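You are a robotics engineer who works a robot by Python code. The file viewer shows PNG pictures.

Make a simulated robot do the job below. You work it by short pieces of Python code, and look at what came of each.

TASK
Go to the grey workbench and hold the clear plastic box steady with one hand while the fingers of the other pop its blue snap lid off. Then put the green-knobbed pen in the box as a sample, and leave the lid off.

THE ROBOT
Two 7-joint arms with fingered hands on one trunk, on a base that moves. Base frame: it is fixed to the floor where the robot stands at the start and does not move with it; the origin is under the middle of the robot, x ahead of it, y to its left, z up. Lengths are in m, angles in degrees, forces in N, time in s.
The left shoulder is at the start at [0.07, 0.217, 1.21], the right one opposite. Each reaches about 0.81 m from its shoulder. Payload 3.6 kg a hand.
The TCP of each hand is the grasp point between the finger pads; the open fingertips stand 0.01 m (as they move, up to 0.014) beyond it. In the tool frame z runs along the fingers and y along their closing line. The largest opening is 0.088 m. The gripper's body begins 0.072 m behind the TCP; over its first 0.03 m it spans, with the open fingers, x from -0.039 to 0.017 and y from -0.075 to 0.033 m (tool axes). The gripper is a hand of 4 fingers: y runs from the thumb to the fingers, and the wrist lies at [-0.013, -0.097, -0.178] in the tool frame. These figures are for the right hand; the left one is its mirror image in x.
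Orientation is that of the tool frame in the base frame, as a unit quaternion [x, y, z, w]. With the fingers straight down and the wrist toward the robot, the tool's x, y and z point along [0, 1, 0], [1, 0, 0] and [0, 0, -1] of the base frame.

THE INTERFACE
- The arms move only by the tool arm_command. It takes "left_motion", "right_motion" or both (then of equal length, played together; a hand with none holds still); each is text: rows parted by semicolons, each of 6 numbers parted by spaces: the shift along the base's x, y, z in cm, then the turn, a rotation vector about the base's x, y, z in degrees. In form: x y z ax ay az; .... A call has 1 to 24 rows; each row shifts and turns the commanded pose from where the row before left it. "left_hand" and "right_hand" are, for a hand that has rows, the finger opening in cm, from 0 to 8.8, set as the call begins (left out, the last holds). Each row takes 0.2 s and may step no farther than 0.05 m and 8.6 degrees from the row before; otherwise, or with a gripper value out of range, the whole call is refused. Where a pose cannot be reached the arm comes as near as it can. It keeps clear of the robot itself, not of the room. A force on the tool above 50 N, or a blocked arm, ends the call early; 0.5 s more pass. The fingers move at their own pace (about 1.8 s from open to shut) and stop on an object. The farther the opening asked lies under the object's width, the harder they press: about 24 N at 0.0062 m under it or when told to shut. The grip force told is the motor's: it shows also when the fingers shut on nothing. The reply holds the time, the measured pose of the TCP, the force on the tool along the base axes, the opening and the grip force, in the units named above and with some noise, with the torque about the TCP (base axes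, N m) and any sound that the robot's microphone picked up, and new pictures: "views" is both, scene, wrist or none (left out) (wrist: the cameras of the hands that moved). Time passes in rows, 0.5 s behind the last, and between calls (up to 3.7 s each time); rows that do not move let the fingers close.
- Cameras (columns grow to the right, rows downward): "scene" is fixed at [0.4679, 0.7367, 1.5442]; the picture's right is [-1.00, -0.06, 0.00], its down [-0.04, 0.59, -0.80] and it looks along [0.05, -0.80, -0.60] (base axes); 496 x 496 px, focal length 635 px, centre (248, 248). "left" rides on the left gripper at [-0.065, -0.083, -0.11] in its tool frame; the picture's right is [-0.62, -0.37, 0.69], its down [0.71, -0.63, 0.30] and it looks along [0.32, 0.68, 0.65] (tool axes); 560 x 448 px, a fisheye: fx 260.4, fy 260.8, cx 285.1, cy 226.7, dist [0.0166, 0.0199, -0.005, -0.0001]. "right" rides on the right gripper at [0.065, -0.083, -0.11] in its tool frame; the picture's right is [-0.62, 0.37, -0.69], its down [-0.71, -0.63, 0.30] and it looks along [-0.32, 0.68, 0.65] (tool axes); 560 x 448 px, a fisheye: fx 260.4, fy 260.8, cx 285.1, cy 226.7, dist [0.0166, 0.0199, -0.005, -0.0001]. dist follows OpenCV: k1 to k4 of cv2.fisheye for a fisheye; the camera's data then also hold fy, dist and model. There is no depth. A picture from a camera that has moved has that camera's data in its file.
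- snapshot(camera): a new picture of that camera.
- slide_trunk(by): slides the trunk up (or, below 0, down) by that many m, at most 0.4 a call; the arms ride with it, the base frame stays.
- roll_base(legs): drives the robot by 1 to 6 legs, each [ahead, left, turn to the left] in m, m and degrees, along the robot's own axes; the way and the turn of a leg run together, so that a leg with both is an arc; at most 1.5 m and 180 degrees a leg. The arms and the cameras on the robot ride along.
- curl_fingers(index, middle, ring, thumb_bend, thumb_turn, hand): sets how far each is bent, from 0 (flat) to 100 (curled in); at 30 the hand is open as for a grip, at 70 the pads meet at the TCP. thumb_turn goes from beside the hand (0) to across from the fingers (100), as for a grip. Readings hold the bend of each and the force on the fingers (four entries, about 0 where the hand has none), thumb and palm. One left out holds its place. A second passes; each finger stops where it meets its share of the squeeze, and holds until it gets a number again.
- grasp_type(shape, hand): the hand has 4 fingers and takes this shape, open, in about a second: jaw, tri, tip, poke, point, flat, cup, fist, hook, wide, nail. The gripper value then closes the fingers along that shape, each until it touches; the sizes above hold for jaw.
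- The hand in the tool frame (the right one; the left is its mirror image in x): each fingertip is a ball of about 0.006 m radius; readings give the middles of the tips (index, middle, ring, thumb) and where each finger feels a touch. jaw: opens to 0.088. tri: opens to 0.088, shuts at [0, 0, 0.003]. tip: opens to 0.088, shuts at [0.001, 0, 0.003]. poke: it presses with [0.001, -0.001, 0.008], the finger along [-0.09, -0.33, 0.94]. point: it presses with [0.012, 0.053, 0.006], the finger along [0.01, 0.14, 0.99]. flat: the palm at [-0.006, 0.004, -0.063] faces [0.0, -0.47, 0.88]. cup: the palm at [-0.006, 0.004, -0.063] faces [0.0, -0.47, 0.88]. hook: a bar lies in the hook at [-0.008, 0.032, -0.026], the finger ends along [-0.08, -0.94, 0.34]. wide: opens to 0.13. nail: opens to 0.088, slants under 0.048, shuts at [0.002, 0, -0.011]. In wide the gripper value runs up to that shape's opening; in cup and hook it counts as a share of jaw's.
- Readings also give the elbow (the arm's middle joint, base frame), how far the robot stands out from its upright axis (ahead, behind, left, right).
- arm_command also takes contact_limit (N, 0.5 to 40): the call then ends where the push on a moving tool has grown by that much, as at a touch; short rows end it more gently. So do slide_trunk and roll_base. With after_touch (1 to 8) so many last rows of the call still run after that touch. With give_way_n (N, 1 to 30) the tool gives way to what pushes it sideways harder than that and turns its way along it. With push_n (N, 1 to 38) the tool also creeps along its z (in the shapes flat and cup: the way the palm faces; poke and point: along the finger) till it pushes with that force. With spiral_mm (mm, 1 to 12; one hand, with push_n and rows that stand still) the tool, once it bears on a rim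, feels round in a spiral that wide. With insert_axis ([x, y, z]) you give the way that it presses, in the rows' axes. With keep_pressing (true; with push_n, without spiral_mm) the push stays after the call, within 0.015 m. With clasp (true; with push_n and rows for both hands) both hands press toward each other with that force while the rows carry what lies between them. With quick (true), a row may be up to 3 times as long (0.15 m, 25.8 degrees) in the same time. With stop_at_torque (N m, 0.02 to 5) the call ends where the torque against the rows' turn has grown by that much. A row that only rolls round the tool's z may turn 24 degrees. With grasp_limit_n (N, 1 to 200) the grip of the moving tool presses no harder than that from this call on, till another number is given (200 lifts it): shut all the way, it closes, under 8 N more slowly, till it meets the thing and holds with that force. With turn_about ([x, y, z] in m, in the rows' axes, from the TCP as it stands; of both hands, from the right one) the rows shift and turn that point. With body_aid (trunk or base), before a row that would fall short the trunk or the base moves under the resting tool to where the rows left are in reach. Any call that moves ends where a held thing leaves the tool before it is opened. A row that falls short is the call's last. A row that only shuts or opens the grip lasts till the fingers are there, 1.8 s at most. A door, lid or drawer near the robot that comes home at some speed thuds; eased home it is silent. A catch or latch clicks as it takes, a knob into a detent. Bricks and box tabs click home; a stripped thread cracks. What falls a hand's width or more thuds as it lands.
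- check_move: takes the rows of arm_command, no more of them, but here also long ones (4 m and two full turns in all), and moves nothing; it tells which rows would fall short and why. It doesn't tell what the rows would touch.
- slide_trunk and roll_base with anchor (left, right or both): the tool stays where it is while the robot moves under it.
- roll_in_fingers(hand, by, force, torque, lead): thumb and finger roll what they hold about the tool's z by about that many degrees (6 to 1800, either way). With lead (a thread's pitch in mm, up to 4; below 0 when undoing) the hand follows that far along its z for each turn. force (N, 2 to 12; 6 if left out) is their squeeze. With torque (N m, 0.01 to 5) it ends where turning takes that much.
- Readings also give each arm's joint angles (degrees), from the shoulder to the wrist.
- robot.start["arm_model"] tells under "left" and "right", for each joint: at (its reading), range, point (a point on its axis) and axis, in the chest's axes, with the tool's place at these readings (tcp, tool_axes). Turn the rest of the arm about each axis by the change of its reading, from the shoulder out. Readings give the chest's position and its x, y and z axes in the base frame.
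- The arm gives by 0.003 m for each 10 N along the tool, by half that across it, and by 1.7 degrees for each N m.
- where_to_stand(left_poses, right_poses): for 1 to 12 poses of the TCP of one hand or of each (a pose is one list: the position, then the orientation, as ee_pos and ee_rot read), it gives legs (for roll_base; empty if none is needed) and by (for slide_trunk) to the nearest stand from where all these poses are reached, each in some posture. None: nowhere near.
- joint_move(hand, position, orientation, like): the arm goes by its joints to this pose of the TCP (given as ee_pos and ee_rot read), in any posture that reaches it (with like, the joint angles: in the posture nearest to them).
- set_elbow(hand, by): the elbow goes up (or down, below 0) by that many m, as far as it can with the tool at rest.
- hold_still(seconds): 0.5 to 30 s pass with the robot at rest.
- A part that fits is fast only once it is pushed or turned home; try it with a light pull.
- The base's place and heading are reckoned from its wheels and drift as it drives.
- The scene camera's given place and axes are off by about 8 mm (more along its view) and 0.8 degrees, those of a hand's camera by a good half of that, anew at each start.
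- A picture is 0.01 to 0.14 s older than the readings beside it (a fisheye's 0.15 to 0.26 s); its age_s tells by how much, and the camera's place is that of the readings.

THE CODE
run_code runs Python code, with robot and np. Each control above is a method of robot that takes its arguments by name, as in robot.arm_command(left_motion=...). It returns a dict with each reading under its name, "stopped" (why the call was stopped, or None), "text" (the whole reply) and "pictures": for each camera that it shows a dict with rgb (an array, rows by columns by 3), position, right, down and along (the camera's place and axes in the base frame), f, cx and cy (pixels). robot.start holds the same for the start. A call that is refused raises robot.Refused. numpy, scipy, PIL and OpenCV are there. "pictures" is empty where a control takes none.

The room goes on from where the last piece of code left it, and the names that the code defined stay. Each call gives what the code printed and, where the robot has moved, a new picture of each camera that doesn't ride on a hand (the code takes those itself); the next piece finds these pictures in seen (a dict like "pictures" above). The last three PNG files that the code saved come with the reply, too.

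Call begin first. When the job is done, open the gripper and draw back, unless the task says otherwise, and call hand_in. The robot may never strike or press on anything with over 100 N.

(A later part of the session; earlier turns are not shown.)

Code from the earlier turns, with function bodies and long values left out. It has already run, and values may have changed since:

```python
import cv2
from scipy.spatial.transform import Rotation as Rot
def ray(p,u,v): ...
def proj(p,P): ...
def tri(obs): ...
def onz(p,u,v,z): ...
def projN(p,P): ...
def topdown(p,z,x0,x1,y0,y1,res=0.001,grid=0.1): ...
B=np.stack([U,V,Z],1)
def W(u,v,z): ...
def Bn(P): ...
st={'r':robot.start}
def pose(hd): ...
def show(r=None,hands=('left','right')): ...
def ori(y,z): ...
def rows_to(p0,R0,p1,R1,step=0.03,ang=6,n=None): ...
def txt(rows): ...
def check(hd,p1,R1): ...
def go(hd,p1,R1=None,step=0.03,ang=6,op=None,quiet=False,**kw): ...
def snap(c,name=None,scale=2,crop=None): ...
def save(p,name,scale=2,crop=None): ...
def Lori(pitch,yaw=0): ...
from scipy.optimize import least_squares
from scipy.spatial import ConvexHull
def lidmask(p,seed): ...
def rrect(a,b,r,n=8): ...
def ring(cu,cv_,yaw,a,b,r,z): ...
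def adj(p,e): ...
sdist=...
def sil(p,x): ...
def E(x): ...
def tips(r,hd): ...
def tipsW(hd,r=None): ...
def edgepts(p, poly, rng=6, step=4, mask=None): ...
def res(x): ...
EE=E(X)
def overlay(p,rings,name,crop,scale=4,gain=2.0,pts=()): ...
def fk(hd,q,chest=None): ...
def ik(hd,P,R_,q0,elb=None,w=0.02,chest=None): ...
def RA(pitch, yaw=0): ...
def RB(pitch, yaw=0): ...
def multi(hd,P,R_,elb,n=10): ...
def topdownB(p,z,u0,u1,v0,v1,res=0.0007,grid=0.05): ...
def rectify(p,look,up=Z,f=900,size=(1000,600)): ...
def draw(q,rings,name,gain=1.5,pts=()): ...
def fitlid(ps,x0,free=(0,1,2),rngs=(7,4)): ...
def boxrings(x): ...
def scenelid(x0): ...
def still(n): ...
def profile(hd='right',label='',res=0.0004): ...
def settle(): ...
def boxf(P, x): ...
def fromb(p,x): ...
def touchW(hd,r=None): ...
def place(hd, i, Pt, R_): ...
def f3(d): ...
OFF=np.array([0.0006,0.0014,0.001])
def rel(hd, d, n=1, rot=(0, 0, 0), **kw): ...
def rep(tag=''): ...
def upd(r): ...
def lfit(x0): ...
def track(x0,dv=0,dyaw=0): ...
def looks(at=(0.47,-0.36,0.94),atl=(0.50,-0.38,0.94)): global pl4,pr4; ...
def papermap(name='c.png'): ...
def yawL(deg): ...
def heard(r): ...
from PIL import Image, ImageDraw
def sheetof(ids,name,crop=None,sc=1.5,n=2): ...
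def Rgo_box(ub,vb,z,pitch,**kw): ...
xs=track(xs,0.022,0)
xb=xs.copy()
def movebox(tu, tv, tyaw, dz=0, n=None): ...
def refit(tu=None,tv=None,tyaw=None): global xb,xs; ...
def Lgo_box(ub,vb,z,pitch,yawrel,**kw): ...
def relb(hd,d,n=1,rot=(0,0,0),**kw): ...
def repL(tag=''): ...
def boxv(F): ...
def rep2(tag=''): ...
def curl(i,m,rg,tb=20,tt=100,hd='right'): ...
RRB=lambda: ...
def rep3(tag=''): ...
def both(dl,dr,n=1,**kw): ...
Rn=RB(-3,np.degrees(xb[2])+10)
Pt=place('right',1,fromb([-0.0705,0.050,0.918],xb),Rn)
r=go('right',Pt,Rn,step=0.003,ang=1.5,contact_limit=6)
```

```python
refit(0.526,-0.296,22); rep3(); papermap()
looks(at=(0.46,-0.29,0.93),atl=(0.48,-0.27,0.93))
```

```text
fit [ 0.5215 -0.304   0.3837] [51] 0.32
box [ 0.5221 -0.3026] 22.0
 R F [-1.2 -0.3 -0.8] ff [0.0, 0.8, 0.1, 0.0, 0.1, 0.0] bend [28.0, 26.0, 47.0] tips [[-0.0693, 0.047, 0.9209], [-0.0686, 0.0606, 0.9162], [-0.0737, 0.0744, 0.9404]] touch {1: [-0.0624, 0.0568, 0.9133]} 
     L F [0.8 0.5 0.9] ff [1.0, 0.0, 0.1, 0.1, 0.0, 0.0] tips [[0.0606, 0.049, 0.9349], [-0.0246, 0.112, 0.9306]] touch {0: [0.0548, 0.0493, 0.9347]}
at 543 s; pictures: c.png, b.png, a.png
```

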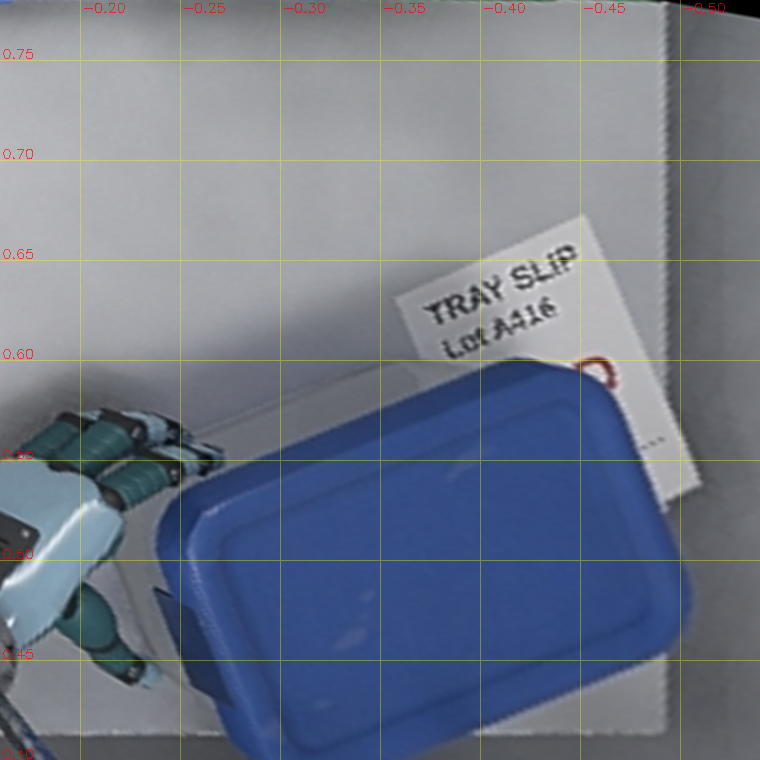

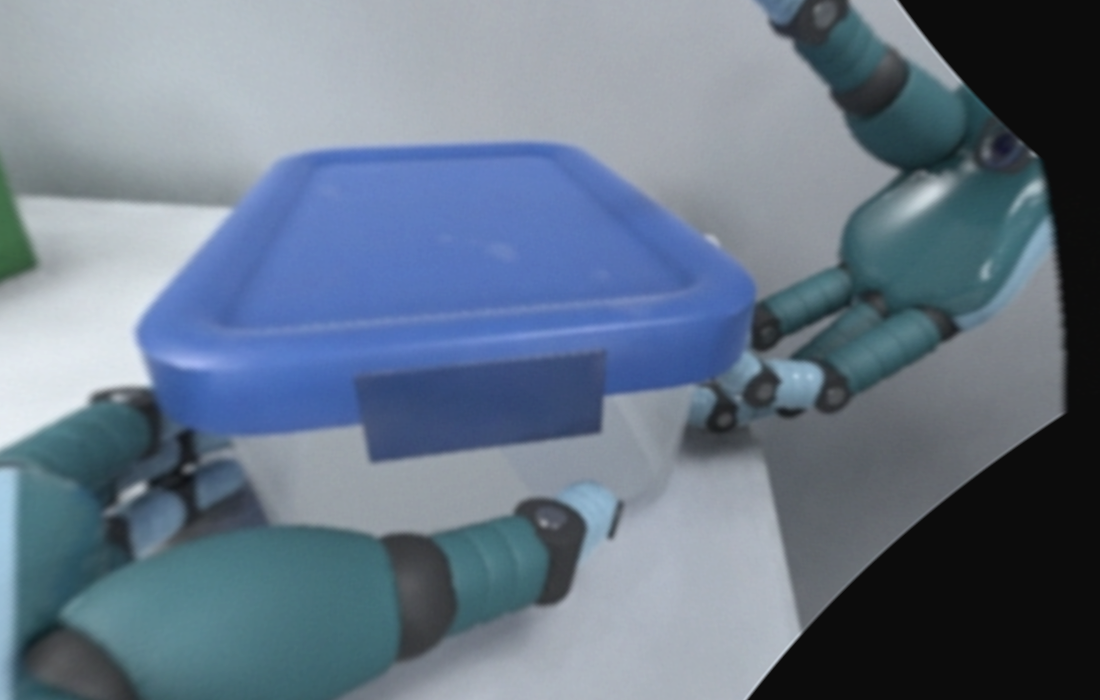

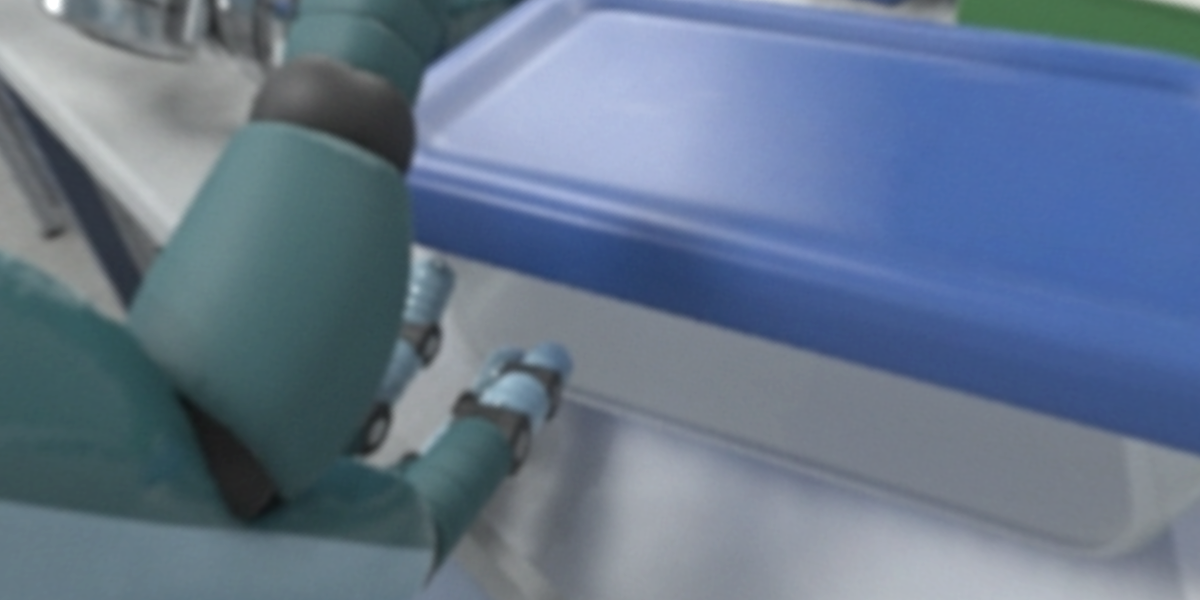

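```python
for k in range(9):
    r=st['r']; f=r['right_finger forces'][0]+r['right_finger forces'][1]
    du=float(np.clip((2.8-f)*0.0007,-0.001,0.0012))
    relb('right',[du,0.0035,0],2,rot=(0,0,-0.7))
    g=xs.copy(); g[2]-=np.radians(1.5); xs=track(g); xb=xs.copy(); xb[:3]+=OFF
    print('yaw',np.degrees(xb[2]).round(1),xb[:2].round(4)); rep3(k)
    if st['r']['left_finger forces'][4]>0.8: break
papermap()
```

```text
fit [ 0.5214 -0.304   0.3664] [49] 0.24
yaw 21.0 [ 0.522  -0.3026]
0 R F [ 0.2 -0.2 -0.6] ff [0.1, 0.0, 0.0, 0.1, 0.0, 0.0] bend [28.0, 26.0, 47.0] tips [[-0.0691, 0.0472, 0.9217], [-0.07, 0.0586, 0.9168], [-0.0741, 0.0756, 0.9418]] touch {} 
     L F [ 0.1  1.1 -0.5] ff [0.4, 0.1, 0.0, 0.0, 0.0, 0.0] tips [[0.061, 0.0485, 0.9344], [-0.0266, 0.1117, 0.9308]] touch {0: [0.0549, 0.0499, 0.9349]}
fit [ 0.522  -0.3029  0.3449] [53] 0.28
yaw 19.8 [ 0.5226 -0.3015]
1 R F [-1.7  0.4 -0.1] ff [0.0, 1.3, 0.0, 0.0, 0.0, 0.0] bend [28.0, 28.0, 47.0] tips [[-0.07, 0.0505, 0.92], [-0.0699, 0.0664, 0.9186], [-0.0751, 0.0789, 0.9402]] touch {1: [-0.0627, 0.0638, 0.9159]} 
     L F [ 0.2 -0.4 -0.3] ff [1.1, 0.1, 0.1, 0.0, 0.0, 0.0] tips [[0.0595, 0.0504, 0.9351], [-0.0297, 0.1104, 0.9307]] touch {0: [0.0547, 0.0497, 0.935]}
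fit [ 0.5209 -0.3014  0.3167] [48] 0.35
yaw 18.2 [ 0.5215 -0.3   ]
2 R F [-0.4 -1.  -0.9] ff [0.0, 1.5, 0.0, 0.0, 0.0, 0.1] bend [28.0, 31.0, 47.0] tips [[-0.0695, 0.0496, 0.9196], [-0.069, 0.069, 0.9226], [-0.0752, 0.0778, 0.9398]] touch {1: [-0.063, 0.0667, 0.9202]} 
     L F [ 0.8  0.3 -0.9] ff [1.5, 0.1, 0.0, 0.0, 0.1, 0.0] tips [[0.0591, 0.0502, 0.9351], [-0.0318, 0.1077, 0.9307]] touch {0: [0.0549, 0.0492, 0.9341]}
fit [ 0.5197 -0.3014  0.3186] [46] 0.23
yaw 18.3 [ 0.5203 -0.3   ]
3 R F [-1.7  0.1  0.1] ff [0.4, 1.3, 0.1, 0.0, 0.0, 0.0] bend [28.0, 25.0, 47.0] tips [[-0.0688, 0.0528, 0.9195], [-0.0681, 0.0666, 0.9132], [-0.074, 0.0811, 0.9395]] touch {0: [-0.0645, 0.0521, 0.919], 1: [-0.0635, 0.0634, 0.9097]} 
     L F [ 2.  -0.2 -0.5] ff [1.8, 0.1, 0.0, 0.0, 0.0, 0.0] tips [[0.0592, 0.0489, 0.9345], [-0.0308, 0.1073, 0.9308]] touch {0: [0.0539, 0.0491, 0.9347]}
fit [ 0.5183 -0.3001  0.2912] [46] 0.32
yaw 16.7 [ 0.5189 -0.2987]
4 R F [-1.7 -0.3  0.5] ff [1.2, 0.0, 0.0, 0.1, 0.0, 0.0] bend [28.0, 24.0, 47.0] tips [[-0.0675, 0.0513, 0.9197], [-0.0684, 0.0634, 0.9129], [-0.0731, 0.0799, 0.9405]] touch {0: [-0.063, 0.0516, 0.9202]} 
     L F [1.7 0.5 0.2] ff [1.7, 0.0, 0.1, 0.0, 0.1, 0.0] tips [[0.0601, 0.0501, 0.9346], [-0.0315, 0.1061, 0.9309]] touch {0: [0.0556, 0.0505, 0.9353]}
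fit [ 0.5171 -0.2985  0.2498] [38] 0.2
yaw 14.4 [ 0.5177 -0.2971]
5 R F [-2.5  0.7 -1.4] ff [0.0, 3.3, 0.0, 0.1, 0.0, 0.0] bend [29.0, 31.0, 47.0] tips [[-0.0693, 0.0513, 0.9187], [-0.0701, 0.0668, 0.9218], [-0.0757, 0.0796, 0.9397]] touch {1: [-0.0626, 0.0643, 0.9205]} 
     L F [ 3.4 -0.1 -0.4] ff [3.0, 0.2, 0.0, 0.0, 0.0, 0.0] tips [[0.0585, 0.0494, 0.9347], [-0.0357, 0.102, 0.931]] touch {0: [0.0564, 0.0502, 0.9362]}
fit [ 0.5142 -0.2965  0.2105] [39] 0.83
yaw 12.1 [ 0.5148 -0.2951]
6 R F [-3.2  0.4 -1.8] ff [1.5, 1.8, 0.0, 0.1, 0.0, 0.0] bend [32.0, 27.0, 47.0] tips [[-0.068, 0.0497, 0.9231], [-0.0695, 0.0636, 0.9173], [-0.0759, 0.0765, 0.9398]] touch {0: [-0.0631, 0.0502, 0.9228], 1: [-0.0631, 0.0611, 0.9143]} 
     L F [ 3.7 -0.8  1.4] ff [2.9, 0.0, 0.0, 0.0, 0.3, 0.1] tips [[0.0584, 0.0491, 0.9343], [-0.0377, 0.098, 0.9306]] touch {0: [0.0561, 0.0514, 0.9358], 3: [-0.0374, 0.0925, 0.9308]}
fit [ 0.5124 -0.2965  0.2071] [44] 0.24
yaw 11.9 [ 0.513  -0.2951]
7 R F [-3.5 -0.8 -1.6] ff [0.2, 2.7, 0.1, 0.0, 0.1, 0.0] bend [27.0, 25.0, 47.0] tips [[-0.0673, 0.0533, 0.9176], [-0.0684, 0.0679, 0.9136], [-0.0743, 0.0807, 0.9397]] touch {1: [-0.0614, 0.0666, 0.9119]} 
     L F [1.9 0.7 0.6] ff [2.6, 0.0, 0.1, 0.2, 0.9, 0.1] tips [[0.0628, 0.0513, 0.9354], [-0.0341, 0.0996, 0.931]] touch {0: [0.0573, 0.052, 0.9351], 3: [-0.0339, 0.0939, 0.9308]}
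at 551 s; pictures: scene, c.png
```

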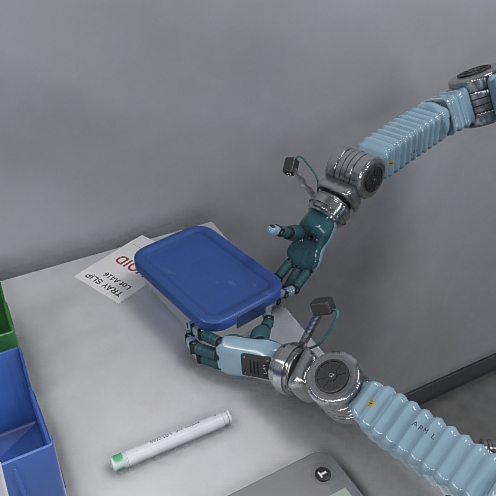

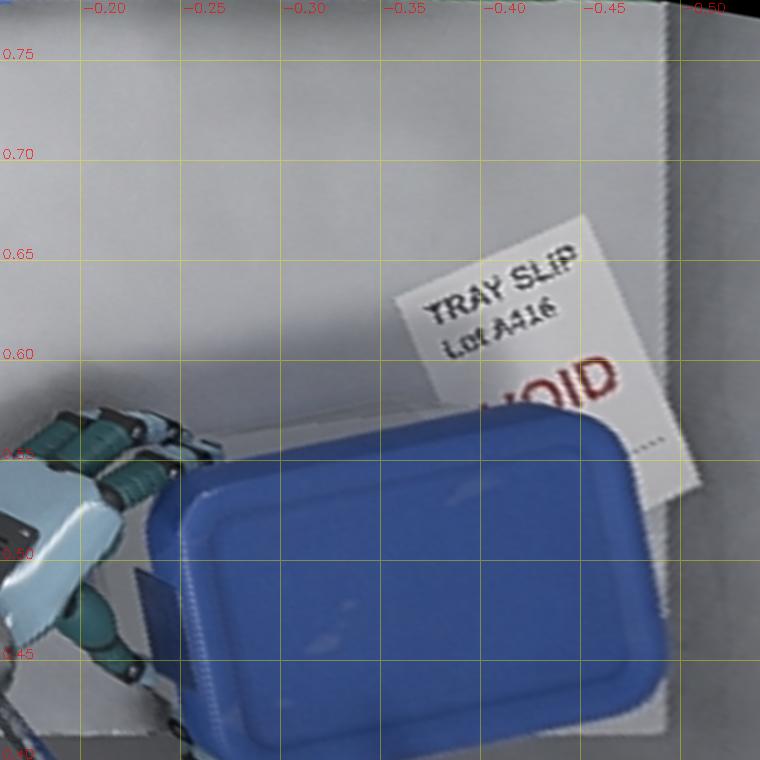

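```python
relb('right',[-0.005,0,0],2); r=curl(28,27,47,10); settle(); rep3('off')
refit()
Rn=RB(-2,np.degrees(xb[2])+9)
Pt=place('right',2,fromb([-0.077,0.0735,0.9395],xb),Rn)
r=go('right',Pt,Rn,step=0.003,ang=1.5,quiet=True); rep3('set')
for k in range(9):
    f=abs(boxv(st['r']['left_wrist_force'])[0])
    if k<2: both([0,0,0],[0.0015,0.0002,0])
    else: both([-0.001,-0.0003,0],[0.0009,0.0002,0])
    rep3('cl%d'%k)
    if abs(boxv(st['r']['left_wrist_force'])[0])>8.5 or st['r']['stopped']: break
refit(); rep3()
```

```text
off R F [ 0.5  1.2 -0.4] ff [0.1, 0.0, 0.0, 0.0, 0.1, 0.0] bend [29.0, 27.0, 47.0] tips [[-0.0696, 0.0519, 0.9212], [-0.0697, 0.066, 0.9175], [-0.0769, 0.0794, 0.9411]] touch {} 
     L F [ 1.   0.5 -0.1] ff [0.3, 0.1, 0.0, 0.0, 0.0, 0.0] tips [[0.0596, 0.0503, 0.9347], [-0.0363, 0.0977, 0.9307]] touch {0: [0.0543, 0.0503, 0.9357]}
fit [ 0.5123 -0.2982  0.23  ] [43] 0.25
box [ 0.5129 -0.2968] 13.2
set R F [-0.1  0.1 -0.4] ff [0.1, 0.0, 0.0, 0.0, 0.0, 0.0] bend [29.0, 27.0, 47.0] tips [[-0.0694, 0.0449, 0.9214], [-0.0697, 0.0588, 0.9168], [-0.0766, 0.0723, 0.9405]] touch {} 
     L F [ 0.6  0.4 -0.3] ff [0.1, 0.0, 0.0, 0.0, 0.1, 0.0] tips [[0.0623, 0.0493, 0.9347], [-0.0335, 0.1001, 0.9306]] touch {}
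cl0 R F [-0.   0.1  0. ] ff [0.1, 0.0, 0.0, 0.0, 0.0, 0.0] bend [29.0, 27.0, 47.0] tips [[-0.0687, 0.0462, 0.9214], [-0.069, 0.0601, 0.9168], [-0.0759, 0.0736, 0.9405]] touch {} 
     L F [ 0.8 -0.2  0.7] ff [0.0, 0.1, 0.1, 0.0, 0.0, 0.1] tips [[0.0622, 0.0495, 0.9349], [-0.0336, 0.1002, 0.9307]] touch {}
cl1 R F [-1.4 -0.7 -0.1] ff [0.5, 0.0, 0.0, 0.1, 0.1, 0.0] bend [29.0, 27.0, 47.0] tips [[-0.0678, 0.0472, 0.9219], [-0.0681, 0.0611, 0.9173], [-0.075, 0.0746, 0.9409]] touch {0: [-0.0623, 0.0476, 0.9229]} 
     L F [-0.6  0.6 -1.2] ff [0.3, 0.0, 0.0, 0.0, 0.0, 0.1] tips [[0.0623, 0.0495, 0.935], [-0.0336, 0.1, 0.9307]] touch {}
cl2 R F [-0.6 -0.3 -0.4] ff [0.0, 0.8, 0.0, 0.0, 0.0, 0.0] bend [28.0, 27.0, 47.0] tips [[-0.0685, 0.0465, 0.918], [-0.0687, 0.061, 0.9166], [-0.0756, 0.0742, 0.9397]] touch {1: [-0.0629, 0.0594, 0.9135]} 
     L F [-0.4 -0.5  0.2] ff [0.8, 0.0, 0.0, 0.0, 0.0, 0.0] tips [[0.062, 0.0513, 0.9344], [-0.0346, 0.1005, 0.9305]] touch {0: [0.0566, 0.0508, 0.9349]}
cl3 R F [-3.   0.4 -1.5] ff [1.0, 1.2, 0.0, 0.0, 0.0, 0.0] bend [28.0, 27.0, 47.0] tips [[-0.0675, 0.046, 0.9197], [-0.0699, 0.0597, 0.9147], [-0.0749, 0.0732, 0.938]] touch {0: [-0.062, 0.0453, 0.9182], 1: [-0.0629, 0.058, 0.9114]} 
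     L F [ 2.6 -0.2 -0.2] ff [2.3, 0.1, 0.0, 0.0, 0.0, 0.0] tips [[0.0612, 0.0504, 0.9346], [-0.035, 0.1003, 0.9307]] touch {0: [0.0572, 0.0498, 0.9348]}
cl4 R F [-3.7  0.1  0.3] ff [0.0, 3.5, 0.0, 0.0, 0.0, 0.0] bend [27.0, 27.0, 47.0] tips [[-0.0684, 0.0455, 0.917], [-0.069, 0.061, 0.9152], [-0.0752, 0.0738, 0.938]] touch {1: [-0.0624, 0.0587, 0.912]} 
     L F [ 2.9 -0.3 -0.9] ff [2.8, 0.5, 0.0, 0.0, 0.0, 0.0] tips [[0.062, 0.0507, 0.936], [-0.0348, 0.1001, 0.9314]] touch {0: [0.0582, 0.0504, 0.9367], 1: [0.0567, 0.0528, 0.9228]}
cl5 R F [-4.4  0.4 -2. ] ff [2.1, 1.5, 0.0, 0.0, 0.0, 0.0] bend [29.0, 27.0, 47.0] tips [[-0.0685, 0.0457, 0.9187], [-0.0698, 0.0601, 0.9152], [-0.075, 0.0739, 0.9381]] touch {0: [-0.0631, 0.0454, 0.9181], 1: [-0.064, 0.059, 0.9128]} 
     L F [ 3.3  0.1 -0.3] ff [3.5, 0.1, 0.0, 0.0, 0.0, 0.0] tips [[0.0609, 0.0516, 0.9369], [-0.0356, 0.101, 0.9326]] touch {0: [0.0556, 0.0519, 0.9374]}
cl6 R F [-4.6  0.6  1.2] ff [3.6, 1.6, 0.0, 0.1, 0.1, 0.0] bend [32.0, 27.0, 47.0] tips [[-0.0656, 0.0465, 0.9216], [-0.0669, 0.0607, 0.9132], [-0.0738, 0.0738, 0.937]] touch {0: [-0.0617, 0.0466, 0.9212], 1: [-0.0606, 0.0578, 0.9102]} 
     L F [ 5.  -0.3  0.2] ff [5.3, 0.2, 0.0, 0.1, 0.0, 0.0] tips [[0.0615, 0.0508, 0.9371], [-0.0355, 0.1011, 0.9329]] touch {0: [0.0573, 0.0512, 0.9368]}
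cl7 R F [-7.4 -0.6  0.5] ff [0.0, 7.2, 0.0, 0.0, 0.1, 0.0] bend [24.0, 26.0, 47.0] tips [[-0.0694, 0.0463, 0.911], [-0.0686, 0.0625, 0.9139], [-0.0744, 0.0753, 0.9373]] touch {1: [-0.0627, 0.0601, 0.9092]} 
     L F [ 6.2  0.3 -0.1] ff [5.8, 0.7, 0.1, 0.0, 0.5, 0.0] tips [[0.061, 0.0498, 0.9367], [-0.0358, 0.0989, 0.9322]] touch {0: [0.057, 0.05, 0.9374], 1: [0.057, 0.0502, 0.923], 3: [-0.0356, 0.0931, 0.9323]}
cl8 R F [-5.6  0.  -1.2] ff [2.7, 3.0, 0.1, 0.1, 0.0, 0.1] bend [27.0, 26.0, 47.0] tips [[-0.0651, 0.0488, 0.9181], [-0.0657, 0.0622, 0.9132], [-0.0711, 0.0758, 0.9387]] touch {0: [-0.0614, 0.0483, 0.9188], 1: [-0.06, 0.0594, 0.9109]} 
     L F [6.4 0.  1. ] ff [6.3, 0.4, 0.1, 0.0, 0.1, 0.0] tips [[0.0608, 0.0497, 0.9364], [-0.0354, 0.0988, 0.9319]] touch {0: [0.0579, 0.0498, 0.9366], 1: [0.0578, 0.051, 0.9228]}
fit [ 0.5099 -0.2937  0.2239] [31] 0.57
box [ 0.5105 -0.2923] 12.9
 R F [-5.6  0.  -1.2] ff [2.7, 3.0, 0.1, 0.1, 0.0, 0.1] bend [27.0, 26.0, 47.0] tips [[-0.0641, 0.0435, 0.9181], [-0.0648, 0.0569, 0.9132], [-0.0702, 0.0704, 0.9387]] touch {0: [-0.0604, 0.0431, 0.9188], 1: [-0.059, 0.0541, 0.9109]} 
     L F [6.4 0.1 1. ] ff [6.3, 0.4, 0.1, 0.0, 0.1, 0.0] tips [[0.0618, 0.0452, 0.9364], [-0.0347, 0.0937, 0.9319]] touch {0: [0.059, 0.0453, 0.9366], 1: [0.0588, 0.0464, 0.9228]}
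at 563 s; pictures: scene
```

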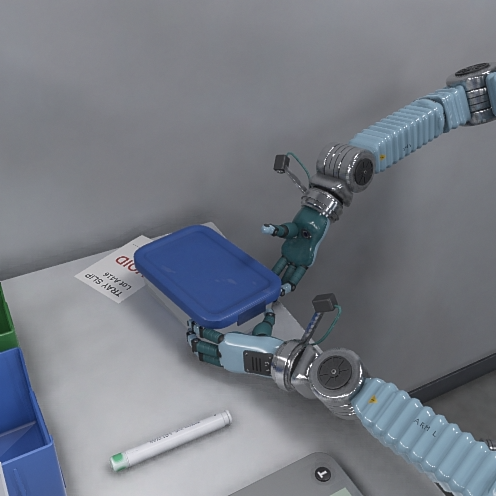

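```python
xb[:3]=[0.5129,-0.2965,np.radians(13.0)]; xs[:3]=xb[:3]-OFF
def pr(tag):
    r=st['r']; h=heard(r); rep3(tag); return 'pop' in h
popped=False
for k in range(3):
    both([-0.001,-0.0004,0],[0.0009,0.0002,0.0003]); pr('cl%d'%k)
    if abs(boxv(st['r']['left_wrist_force'])[0])>10: break
upd(robot.curl_fingers(ring=56,thumb_turn=100,hand='right')); popped=pr('ring56')
if not popped:
    upd(robot.curl_fingers(ring=60,thumb_turn=100,hand='right')); popped=pr('ring60')
print(popped)
looks(at=(0.45,-0.27,0.93),atl=(0.46,-0.26,0.93))
```

```text
cl0 R F [-10.9   0.5  -0.1] ff [0.9, 9.8, 0.1, 0.0, 0.1, 0.0] bend [31.0, 27.0, 47.0] tips [[-0.0678, 0.0466, 0.9201], [-0.0672, 0.062, 0.9153], [-0.0754, 0.0746, 0.9375]] touch {0: [-0.0632, 0.0461, 0.9195], 1: [-0.0616, 0.0594, 0.9107]} 
     L F [ 9.6 -0.8  1.1] ff [8.6, 1.0, 0.1, 0.0, 0.7, 0.0] tips [[0.0617, 0.0487, 0.9375], [-0.0361, 0.0981, 0.9327]] touch {0: [0.0569, 0.049, 0.9372], 1: [0.057, 0.0511, 0.9231], 3: [-0.0357, 0.0931, 0.9321]}
cl1 R F [-9.6 -1.1  0.3] ff [5.2, 4.2, 0.3, 0.0, 0.1, 0.0] bend [27.0, 26.0, 47.0] tips [[-0.0666, 0.0461, 0.9151], [-0.0685, 0.0587, 0.9114], [-0.0727, 0.0726, 0.9379]] touch {0: [-0.0634, 0.0464, 0.9172], 1: [-0.0625, 0.057, 0.9091]} 
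     L F [10.5  0.4  0.7] ff [8.6, 1.1, 0.0, 0.1, 0.9, 0.0] tips [[0.0603, 0.0501, 0.9376], [-0.0368, 0.0979, 0.9323]] touch {0: [0.0567, 0.049, 0.9374], 1: [0.056, 0.0508, 0.923], 3: [-0.0373, 0.0926, 0.9328]}
ring56 R F [-11.3   0.3   0.1] ff [1.4, 10.0, 0.0, 0.1, 0.0, 0.0] bend [27.0, 27.0, 56.0] tips [[-0.0653, 0.045, 0.9144], [-0.0664, 0.0594, 0.9129], [-0.0713, 0.0758, 0.9465]] touch {0: [-0.0609, 0.046, 0.9143], 1: [-0.0592, 0.0574, 0.9102]} 
     L F [11.2  0.2  1.9] ff [10.0, 1.4, 0.0, 0.0, 1.3, 0.0] tips [[0.0599, 0.0486, 0.9369], [-0.0364, 0.098, 0.9325]] touch {0: [0.0573, 0.0499, 0.936], 1: [0.0568, 0.0512, 0.9223], 3: [-0.0366, 0.0933, 0.9335]}
SOUND: heard pop
ring60 R F [-11.5   2.3  -0.1] ff [0.1, 11.5, 0.2, 0.0, 0.0, 0.1] bend [25.0, 26.0, 61.0] tips [[-0.0676, 0.0416, 0.9136], [-0.0684, 0.0603, 0.9138], [-0.0737, 0.0761, 0.9532]] touch {1: [-0.0605, 0.0569, 0.9102]} 
     L F [11.4 -1.5  1.6] ff [10.5, 1.0, 0.0, 0.0, 0.0, 0.0] tips [[0.0597, 0.0498, 0.9371], [-0.0358, 0.0981, 0.9323]] touch {0: [0.0565, 0.0506, 0.9383], 1: [0.0566, 0.0522, 0.9238]}
True
at 567 s; pictures: scene, b.png, a.png
```

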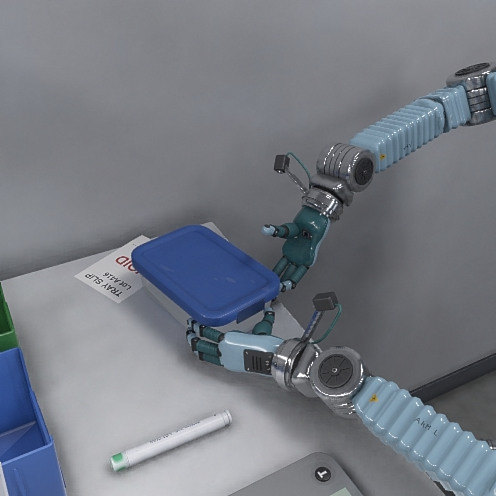

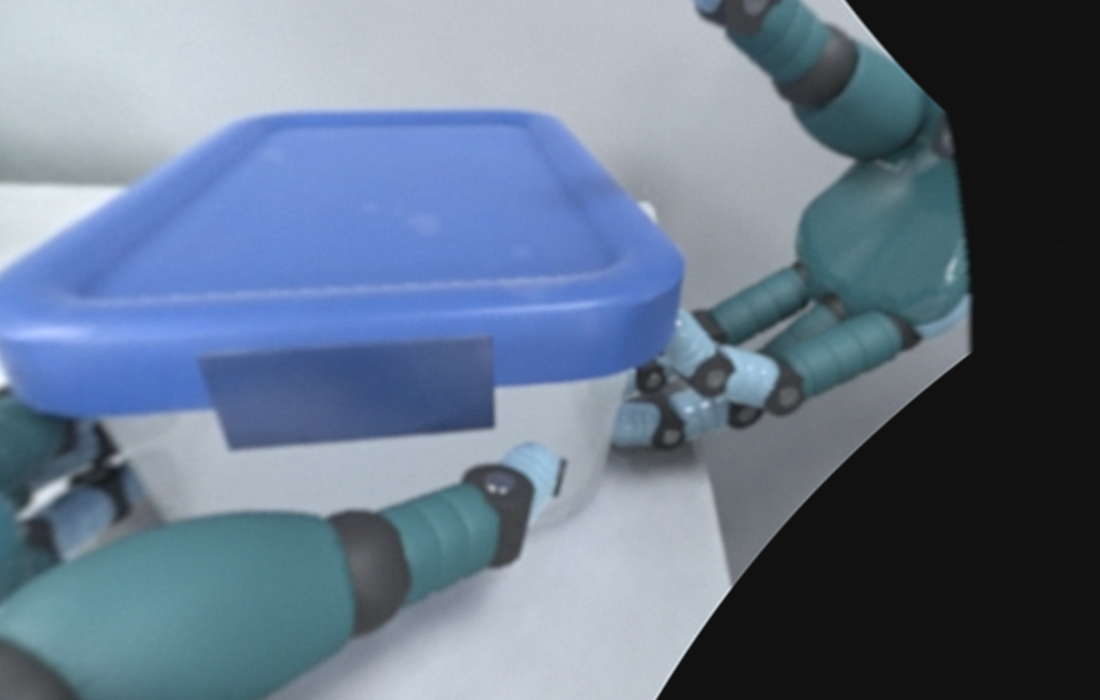

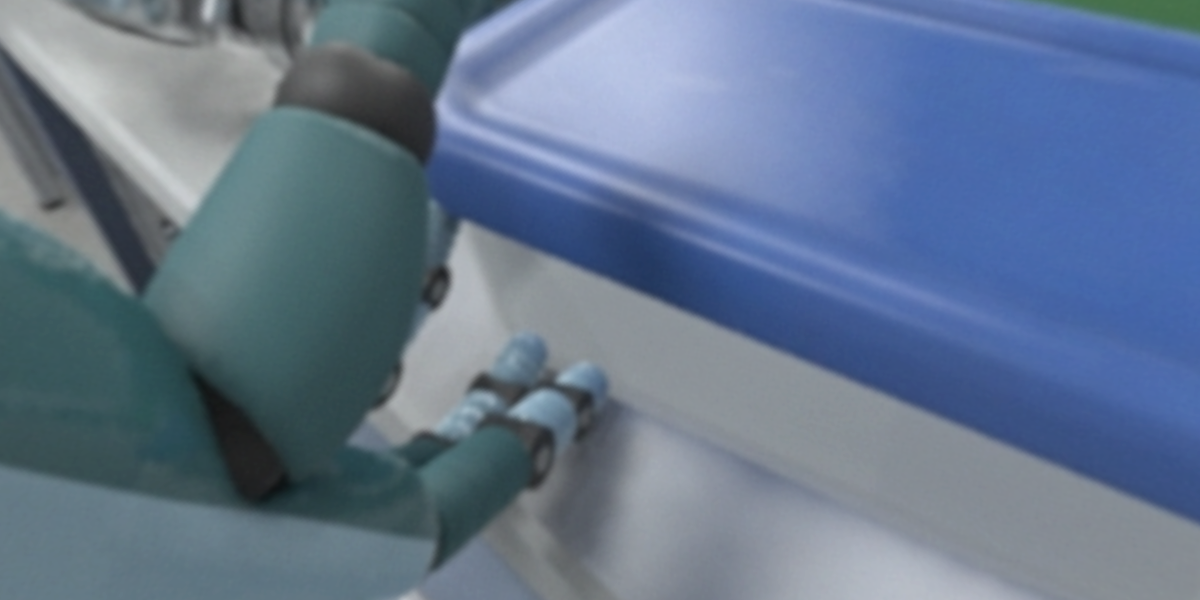

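```python
upd(robot.curl_fingers(ring=67,thumb_turn=100,hand='right')); pr('ring67')
looks(at=(0.45,-0.27,0.94),atl=(0.48,-0.25,0.94))
p=snap('scene','c.png',4,(110,200,360,400))
```

```text
ring67 R F [-10.    0.2  -1.7] ff [0.1, 8.8, 3.0, 0.0, 0.0, 0.1] bend [26.0, 25.0, 67.0] tips [[-0.0658, 0.0467, 0.9146], [-0.0656, 0.0585, 0.9111], [-0.0722, 0.0731, 0.9576]] touch {1: [-0.061, 0.0562, 0.9067], 2: [-0.069, 0.0706, 0.9589]} 
     L F [11.2 -0.7  1.8] ff [10.4, 0.4, 0.0, 0.0, 0.0, 0.0] tips [[0.0591, 0.0497, 0.9362], [-0.0375, 0.0978, 0.9298]] touch {0: [0.056, 0.0509, 0.9363], 1: [0.0546, 0.0526, 0.9218]}
at 571 s; pictures: scene, b.png, a.png, c.png
```

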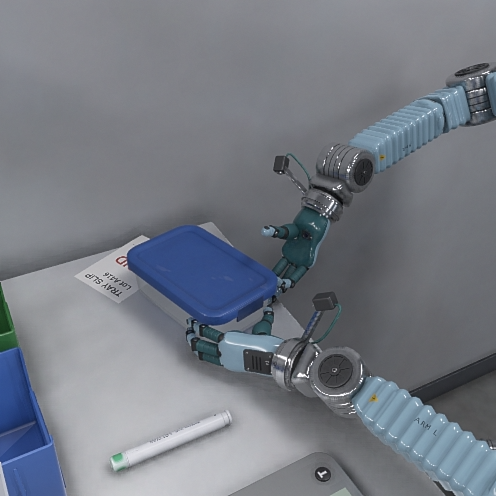

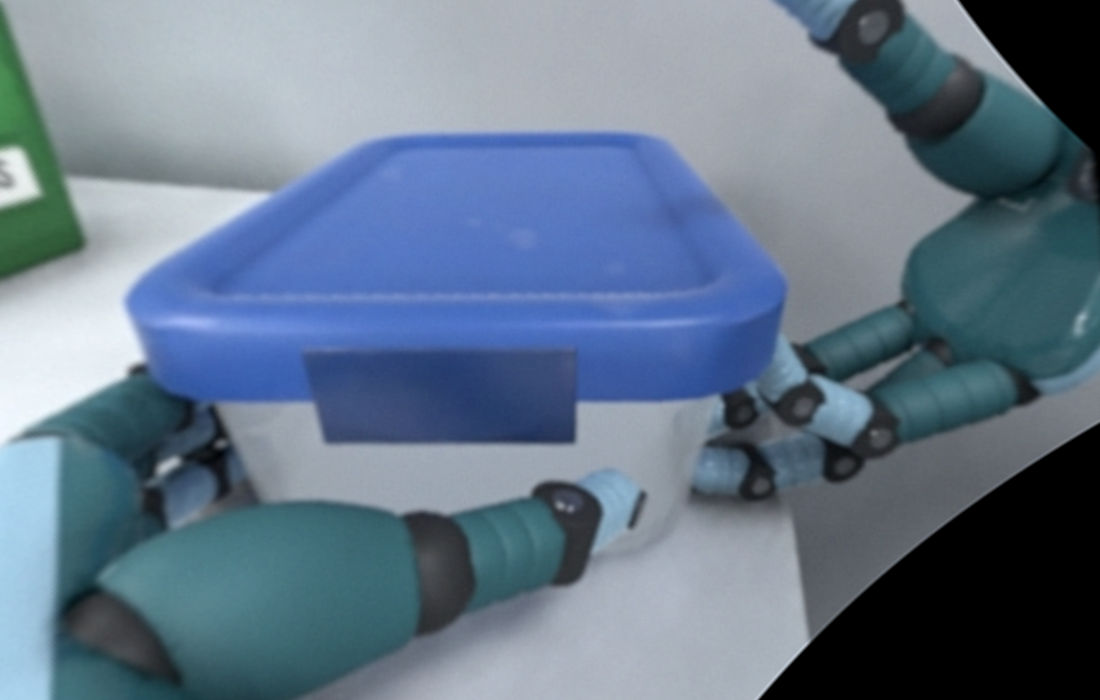

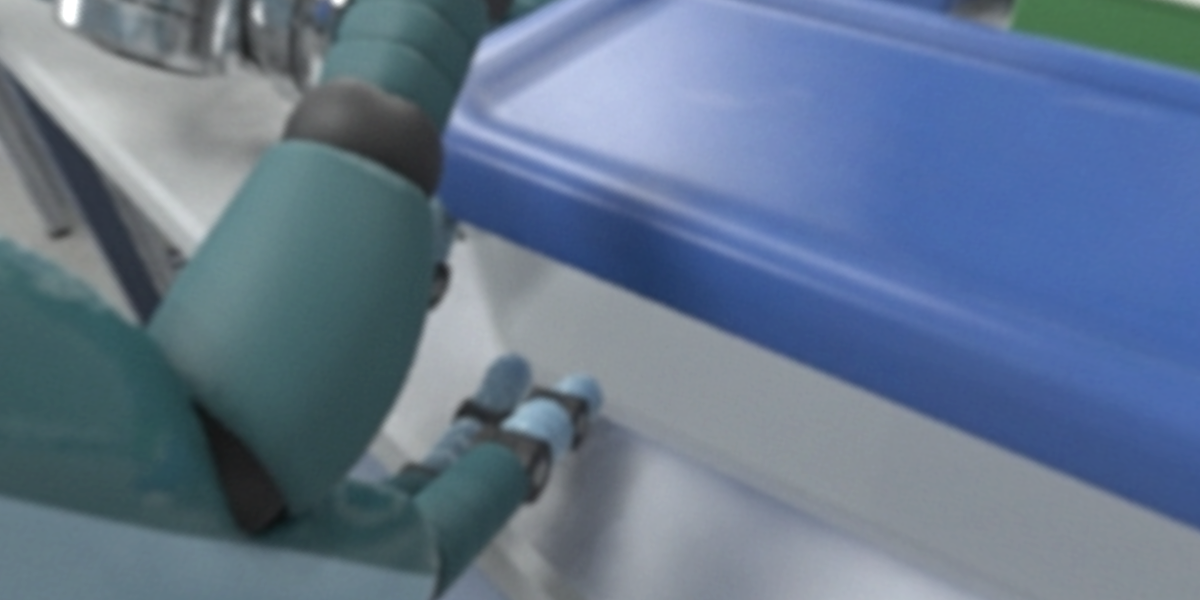

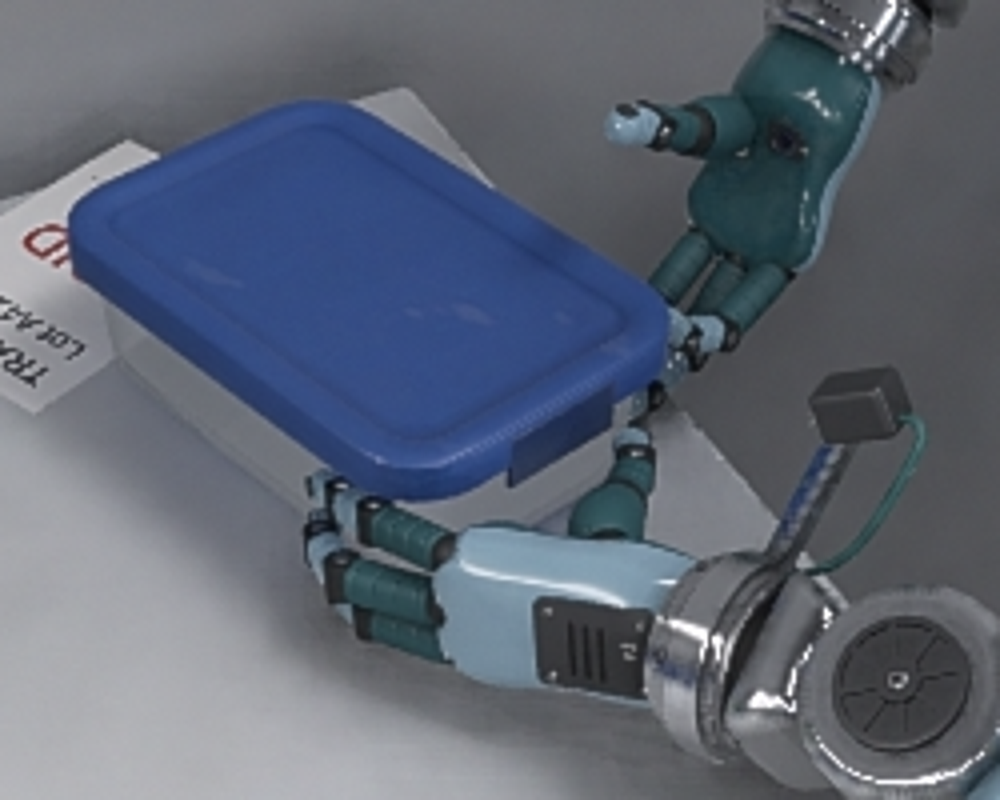

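```python
LA,LB,LR,LZ0,LZ1=xs[3:8]
def lidT(y):  # y: u,v,z(center of skirt bottom plane), yaw, tilt about own u, tilt about own v
    return np.array(y[:3]),Rot.from_euler('z',y[3])*Rot.from_rotvec([y[4],y[5],0])
def lidring(y,d,z):
    P=rrect(LA-d,LB-d,LR-d); c,R_=lidT(y)
    return (B@(R_.apply(np.c_[P,np.full(len(P),z)])+c).T).T
def sil6(p,y):
    h=LZ1-LZ0
    P=np.concatenate([projN(p,lidring(y,d,z)) for d,z in [(0,0),(0,h-0.004),(0.0012,h-0.0012),(0.004,h)]]); return P[ConvexHull(P).vertices]
def fit6(ps,y0,rngs=(10,7,4),free=range(6),wt=None):
    y=np.array(y0,float); free=list(free)
    for rg in rngs:
        cs=[edgepts(p,sil6(p,y),rng=rg,step=4) for p in ps]
        def f(a):
            z=y.copy(); z[free]=a
            return np.concatenate([sdist(sil6(p,z),c) for p,c in zip(ps,cs) if len(c)])
        s=least_squares(f,y[free],loss='soft_l1',x_scale=np.array([.003]*3+[.03]*3)[free]); y[free]=s.x
    print('lid',y[:3].round(4),np.degrees(y[3:]).round(1),[len(c) for c in cs],np.sqrt(np.mean(s.fun**2)).round(2)); return y
def hview(cam,y,f=330):
    p=adj(snap(cam),EE[cam[0].upper()]); return rectify(p,B@np.array(y[:3]),f=f,size=(800,600))
def lid6(y0,cams=('scene','left','right'),name='a.png',**kw):
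    ps=[adj(snap('scene'),EE['S']) if c=='scene' else hview(c,y0) for c in cams]
    y=fit6(ps,y0,**kw)
    ims=[]
    for p in ps:
        im=np.ascontiguousarray(p['rgb'].astype(np.uint8)).copy()
        cv2.polylines(im,[np.round(sil6(p,y)*16).astype(np.int32)],True,(255,255,0),1,cv2.LINE_AA,4)
        if im.shape[0]==496: im=cv2.resize(im[170:410,80:400],(800,600),interpolation=cv2.INTER_CUBIC)
        ims.append(im)
    if name: Image.fromarray(np.hstack(ims)).save(name)
    return y
y=lid6([0.516,-0.297,0.955,np.radians(17),0.03,0.0])
c,R_=lidT(y)
for nm,(a,b) in dict(FL=(-LA,0.07),BL=(LA,0.07),FR=(-LA,-0.07),BR=(LA,-0.07)).items(): print(nm,(c+R_.apply([a,b,0])).round(4))
print('tips in lid frame',R_.inv().apply(tipsW('right')-c).round(4))
print('left tips in lid frame',R_.inv().apply(tipsW('left')-c).round(4))
```

```text
lid [ 0.5155 -0.2963  0.9552] [14.4  0.9 -1.1] [50, 85, 108] 0.94
FL [ 0.4309 -0.2457  0.9551]
BL [ 0.5653 -0.2113  0.9577]
FR [ 0.4657 -0.3813  0.9528]
BR [ 0.6001 -0.3469  0.9554]
tips in lid frame [[-0.068   0.048  -0.0401]
 [-0.0676  0.0597 -0.0438]
 [-0.073   0.0752  0.0025]
 [-0.0725  0.0532  0.0765]]
left tips in lid frame [[ 0.0573  0.0483 -0.0209]
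 [ 0.0592  0.0513 -0.0355]
 [ 0.061   0.0559 -0.0475]
 [-0.0382  0.0986 -0.0263]]
at 571 s; pictures: none, as the robot has not moved
```

```python
xb[:3]=[0.5161,-0.2955,np.radians(14.4)]; xs[:3]=xb[:3]-OFF
def Mbox():
    c,s=np.cos(xb[2]),np.sin(xb[2]); return B@np.array([[c,-s,0],[s,c,0],[0,0,1]])
def both2(dl,dr,rot,pivot,n=1,**kw):
    # right hand: rotate by rot (box frame, deg) about pivot (bench pt) plus shift dr ; left: shift dl
    M=Mbox(); P,_=pose('right'); rv=M@np.array(rot,float); pv=B@np.array(pivot)
    d=Rot.from_rotvec(np.radians(rv)).apply(P-pv)+pv-P+M@np.array(dr,float)
    L=np.r_[M@np.array(dl,float)*100/n,0,0,0]; R_=np.r_[d*100/n,rv/n]
    return upd(robot.arm_command(left_motion=txt([L]*n),right_motion=txt([R_]*n),**kw))
for k in range(3):
    both2([0.0018,-0.0003,-0.0005],[0,0,0.0005],[0,0.7,-2.5],tipsW('right')[1],2); pr('ease%d'%k)
y=lid6(y); c,R_=lidT(y); print('tips in lid frame',R_.inv().apply(tipsW('right')-c).round(4))
```

```text
ease0 R F [-10.4   1.2  -0.8] ff [5.9, 0.1, 4.7, 0.0, 0.0, 0.1] bend [25.0, 29.0, 69.0] tips [[-0.0691, 0.0474, 0.9153], [-0.0658, 0.0635, 0.9188], [-0.0709, 0.075, 0.9628]] touch {0: [-0.0649, 0.0478, 0.9152], 2: [-0.0637, 0.0709, 0.9638]} 
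     L F [10.2 -1.9 -1.2] ff [10.3, 0.1, 0.1, 0.0, 0.1, 0.1] tips [[0.0553, 0.0485, 0.9348], [-0.0392, 0.0982, 0.9309]] touch {0: [0.051, 0.0478, 0.9346]}
ease1 R F [-8.8  1.9 -2.1] ff [6.2, 3.4, 0.0, 0.0, 0.0, 0.1] bend [24.0, 27.0, 67.0] tips [[-0.0695, 0.0468, 0.9146], [-0.0668, 0.0633, 0.9169], [-0.0705, 0.0777, 0.9609]] touch {0: [-0.0667, 0.0471, 0.9161], 1: [-0.0612, 0.0604, 0.9121]} 
     L F [ 8.7 -0.9  1.1] ff [7.9, 0.0, 0.1, 0.0, 0.1, 0.0] tips [[0.0534, 0.0474, 0.9345], [-0.0388, 0.0985, 0.9297]] touch {0: [0.0495, 0.0469, 0.935]}
ease2 R F [-6.2  0.  -2. ] ff [4.9, 0.2, 1.6, 0.1, 0.0, 0.0] bend [25.0, 26.0, 67.0] tips [[-0.0677, 0.0447, 0.9161], [-0.0628, 0.0634, 0.9159], [-0.0663, 0.0776, 0.9621]] touch {0: [-0.0635, 0.0469, 0.9154], 2: [-0.0599, 0.0734, 0.9619]} 
     L F [7.  0.2 0.9] ff [6.6, 0.0, 0.0, 0.0, 0.0, 0.0] tips [[0.0582, 0.0474, 0.9347], [-0.0367, 0.0975, 0.9304]] touch {0: [0.054, 0.0464, 0.9348]}
lid [ 0.5226 -0.3083  0.9499] [19.3  0.6  0.9] [66, 129, 160] 0.98
tips in lid frame [[-0.065   0.0642 -0.0355]
 [-0.0585  0.0824 -0.0358]
 [-0.0615  0.0974  0.0102]
 [-0.0676  0.0738  0.0824]]
at 574 s; pictures: scene
```

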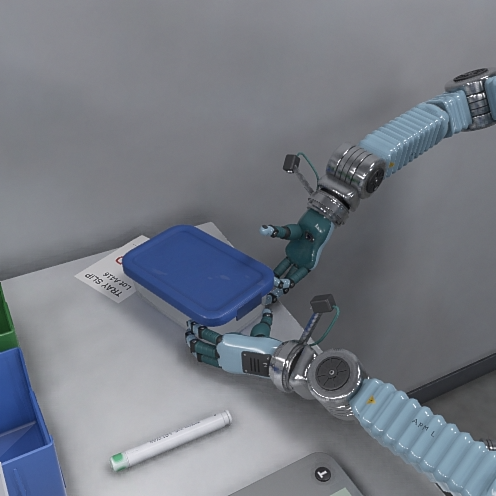

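```python
y=lid6(y,name='c.png'); c,R_=lidT(y); print('tips in lid frame',R_.inv().apply(tipsW('right')-c).round(4))
print({k:R_.inv().apply(v-c).round(4) for k,v in touchW('right').items()},{k:R_.inv().apply(v-c).round(4) for k,v in touchW('left').items()})
looks(at=(0.45,-0.27,0.94),atl=(0.48,-0.25,0.94))
print(st['r']['text'][-600:])
```

```text
lid [ 0.523  -0.309   0.9497] [19.2  0.5  0.9] [67, 126, 168] 0.96
tips in lid frame [[-0.0652  0.0648 -0.0352]
 [-0.0589  0.0831 -0.0355]
 [-0.0619  0.0979  0.0104]
 [-0.068   0.0741  0.0826]]
{0: array([-0.0609,  0.0667, -0.0359]), 2: array([-0.0559,  0.0932,  0.0105])} {0: array([ 0.0558,  0.0566, -0.0145])}
, [-0.0241, 0.0088, 0.0004], [0.0008, -0.0631, -0.0039]]
right_touch: [[0.0065, 0.0554, 0.0042], -, [-0.0199, 0.0088, 0.0068], -]
right_joint angles: [44.4, 53.8, -61.8, 111.3, -124.2, 37.6, 8.7]
right_elbow: [0.1567, -0.3468, 1.0867]
left joints allow a turn about the tool's z of: [100.0, -160.0]
right joints allow a turn about the tool's z of: [250.0, -30.0]
trunk travel left (down, up): [-0.7, 0.24]
robot x, y, heading: [-0.0568, 0.0773, -0.1]
stands out: [0.667, 0.328, 0.42, 0.501]
chest position: [-0.0559, 0.08, 1.211]
chest axes: [[1.0, 0.0014, 0.0], [-0.0014, 1.0, 0.0], [0.0, 0.0, 1.0]]
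at 574 s; pictures: b.png, a.png
```

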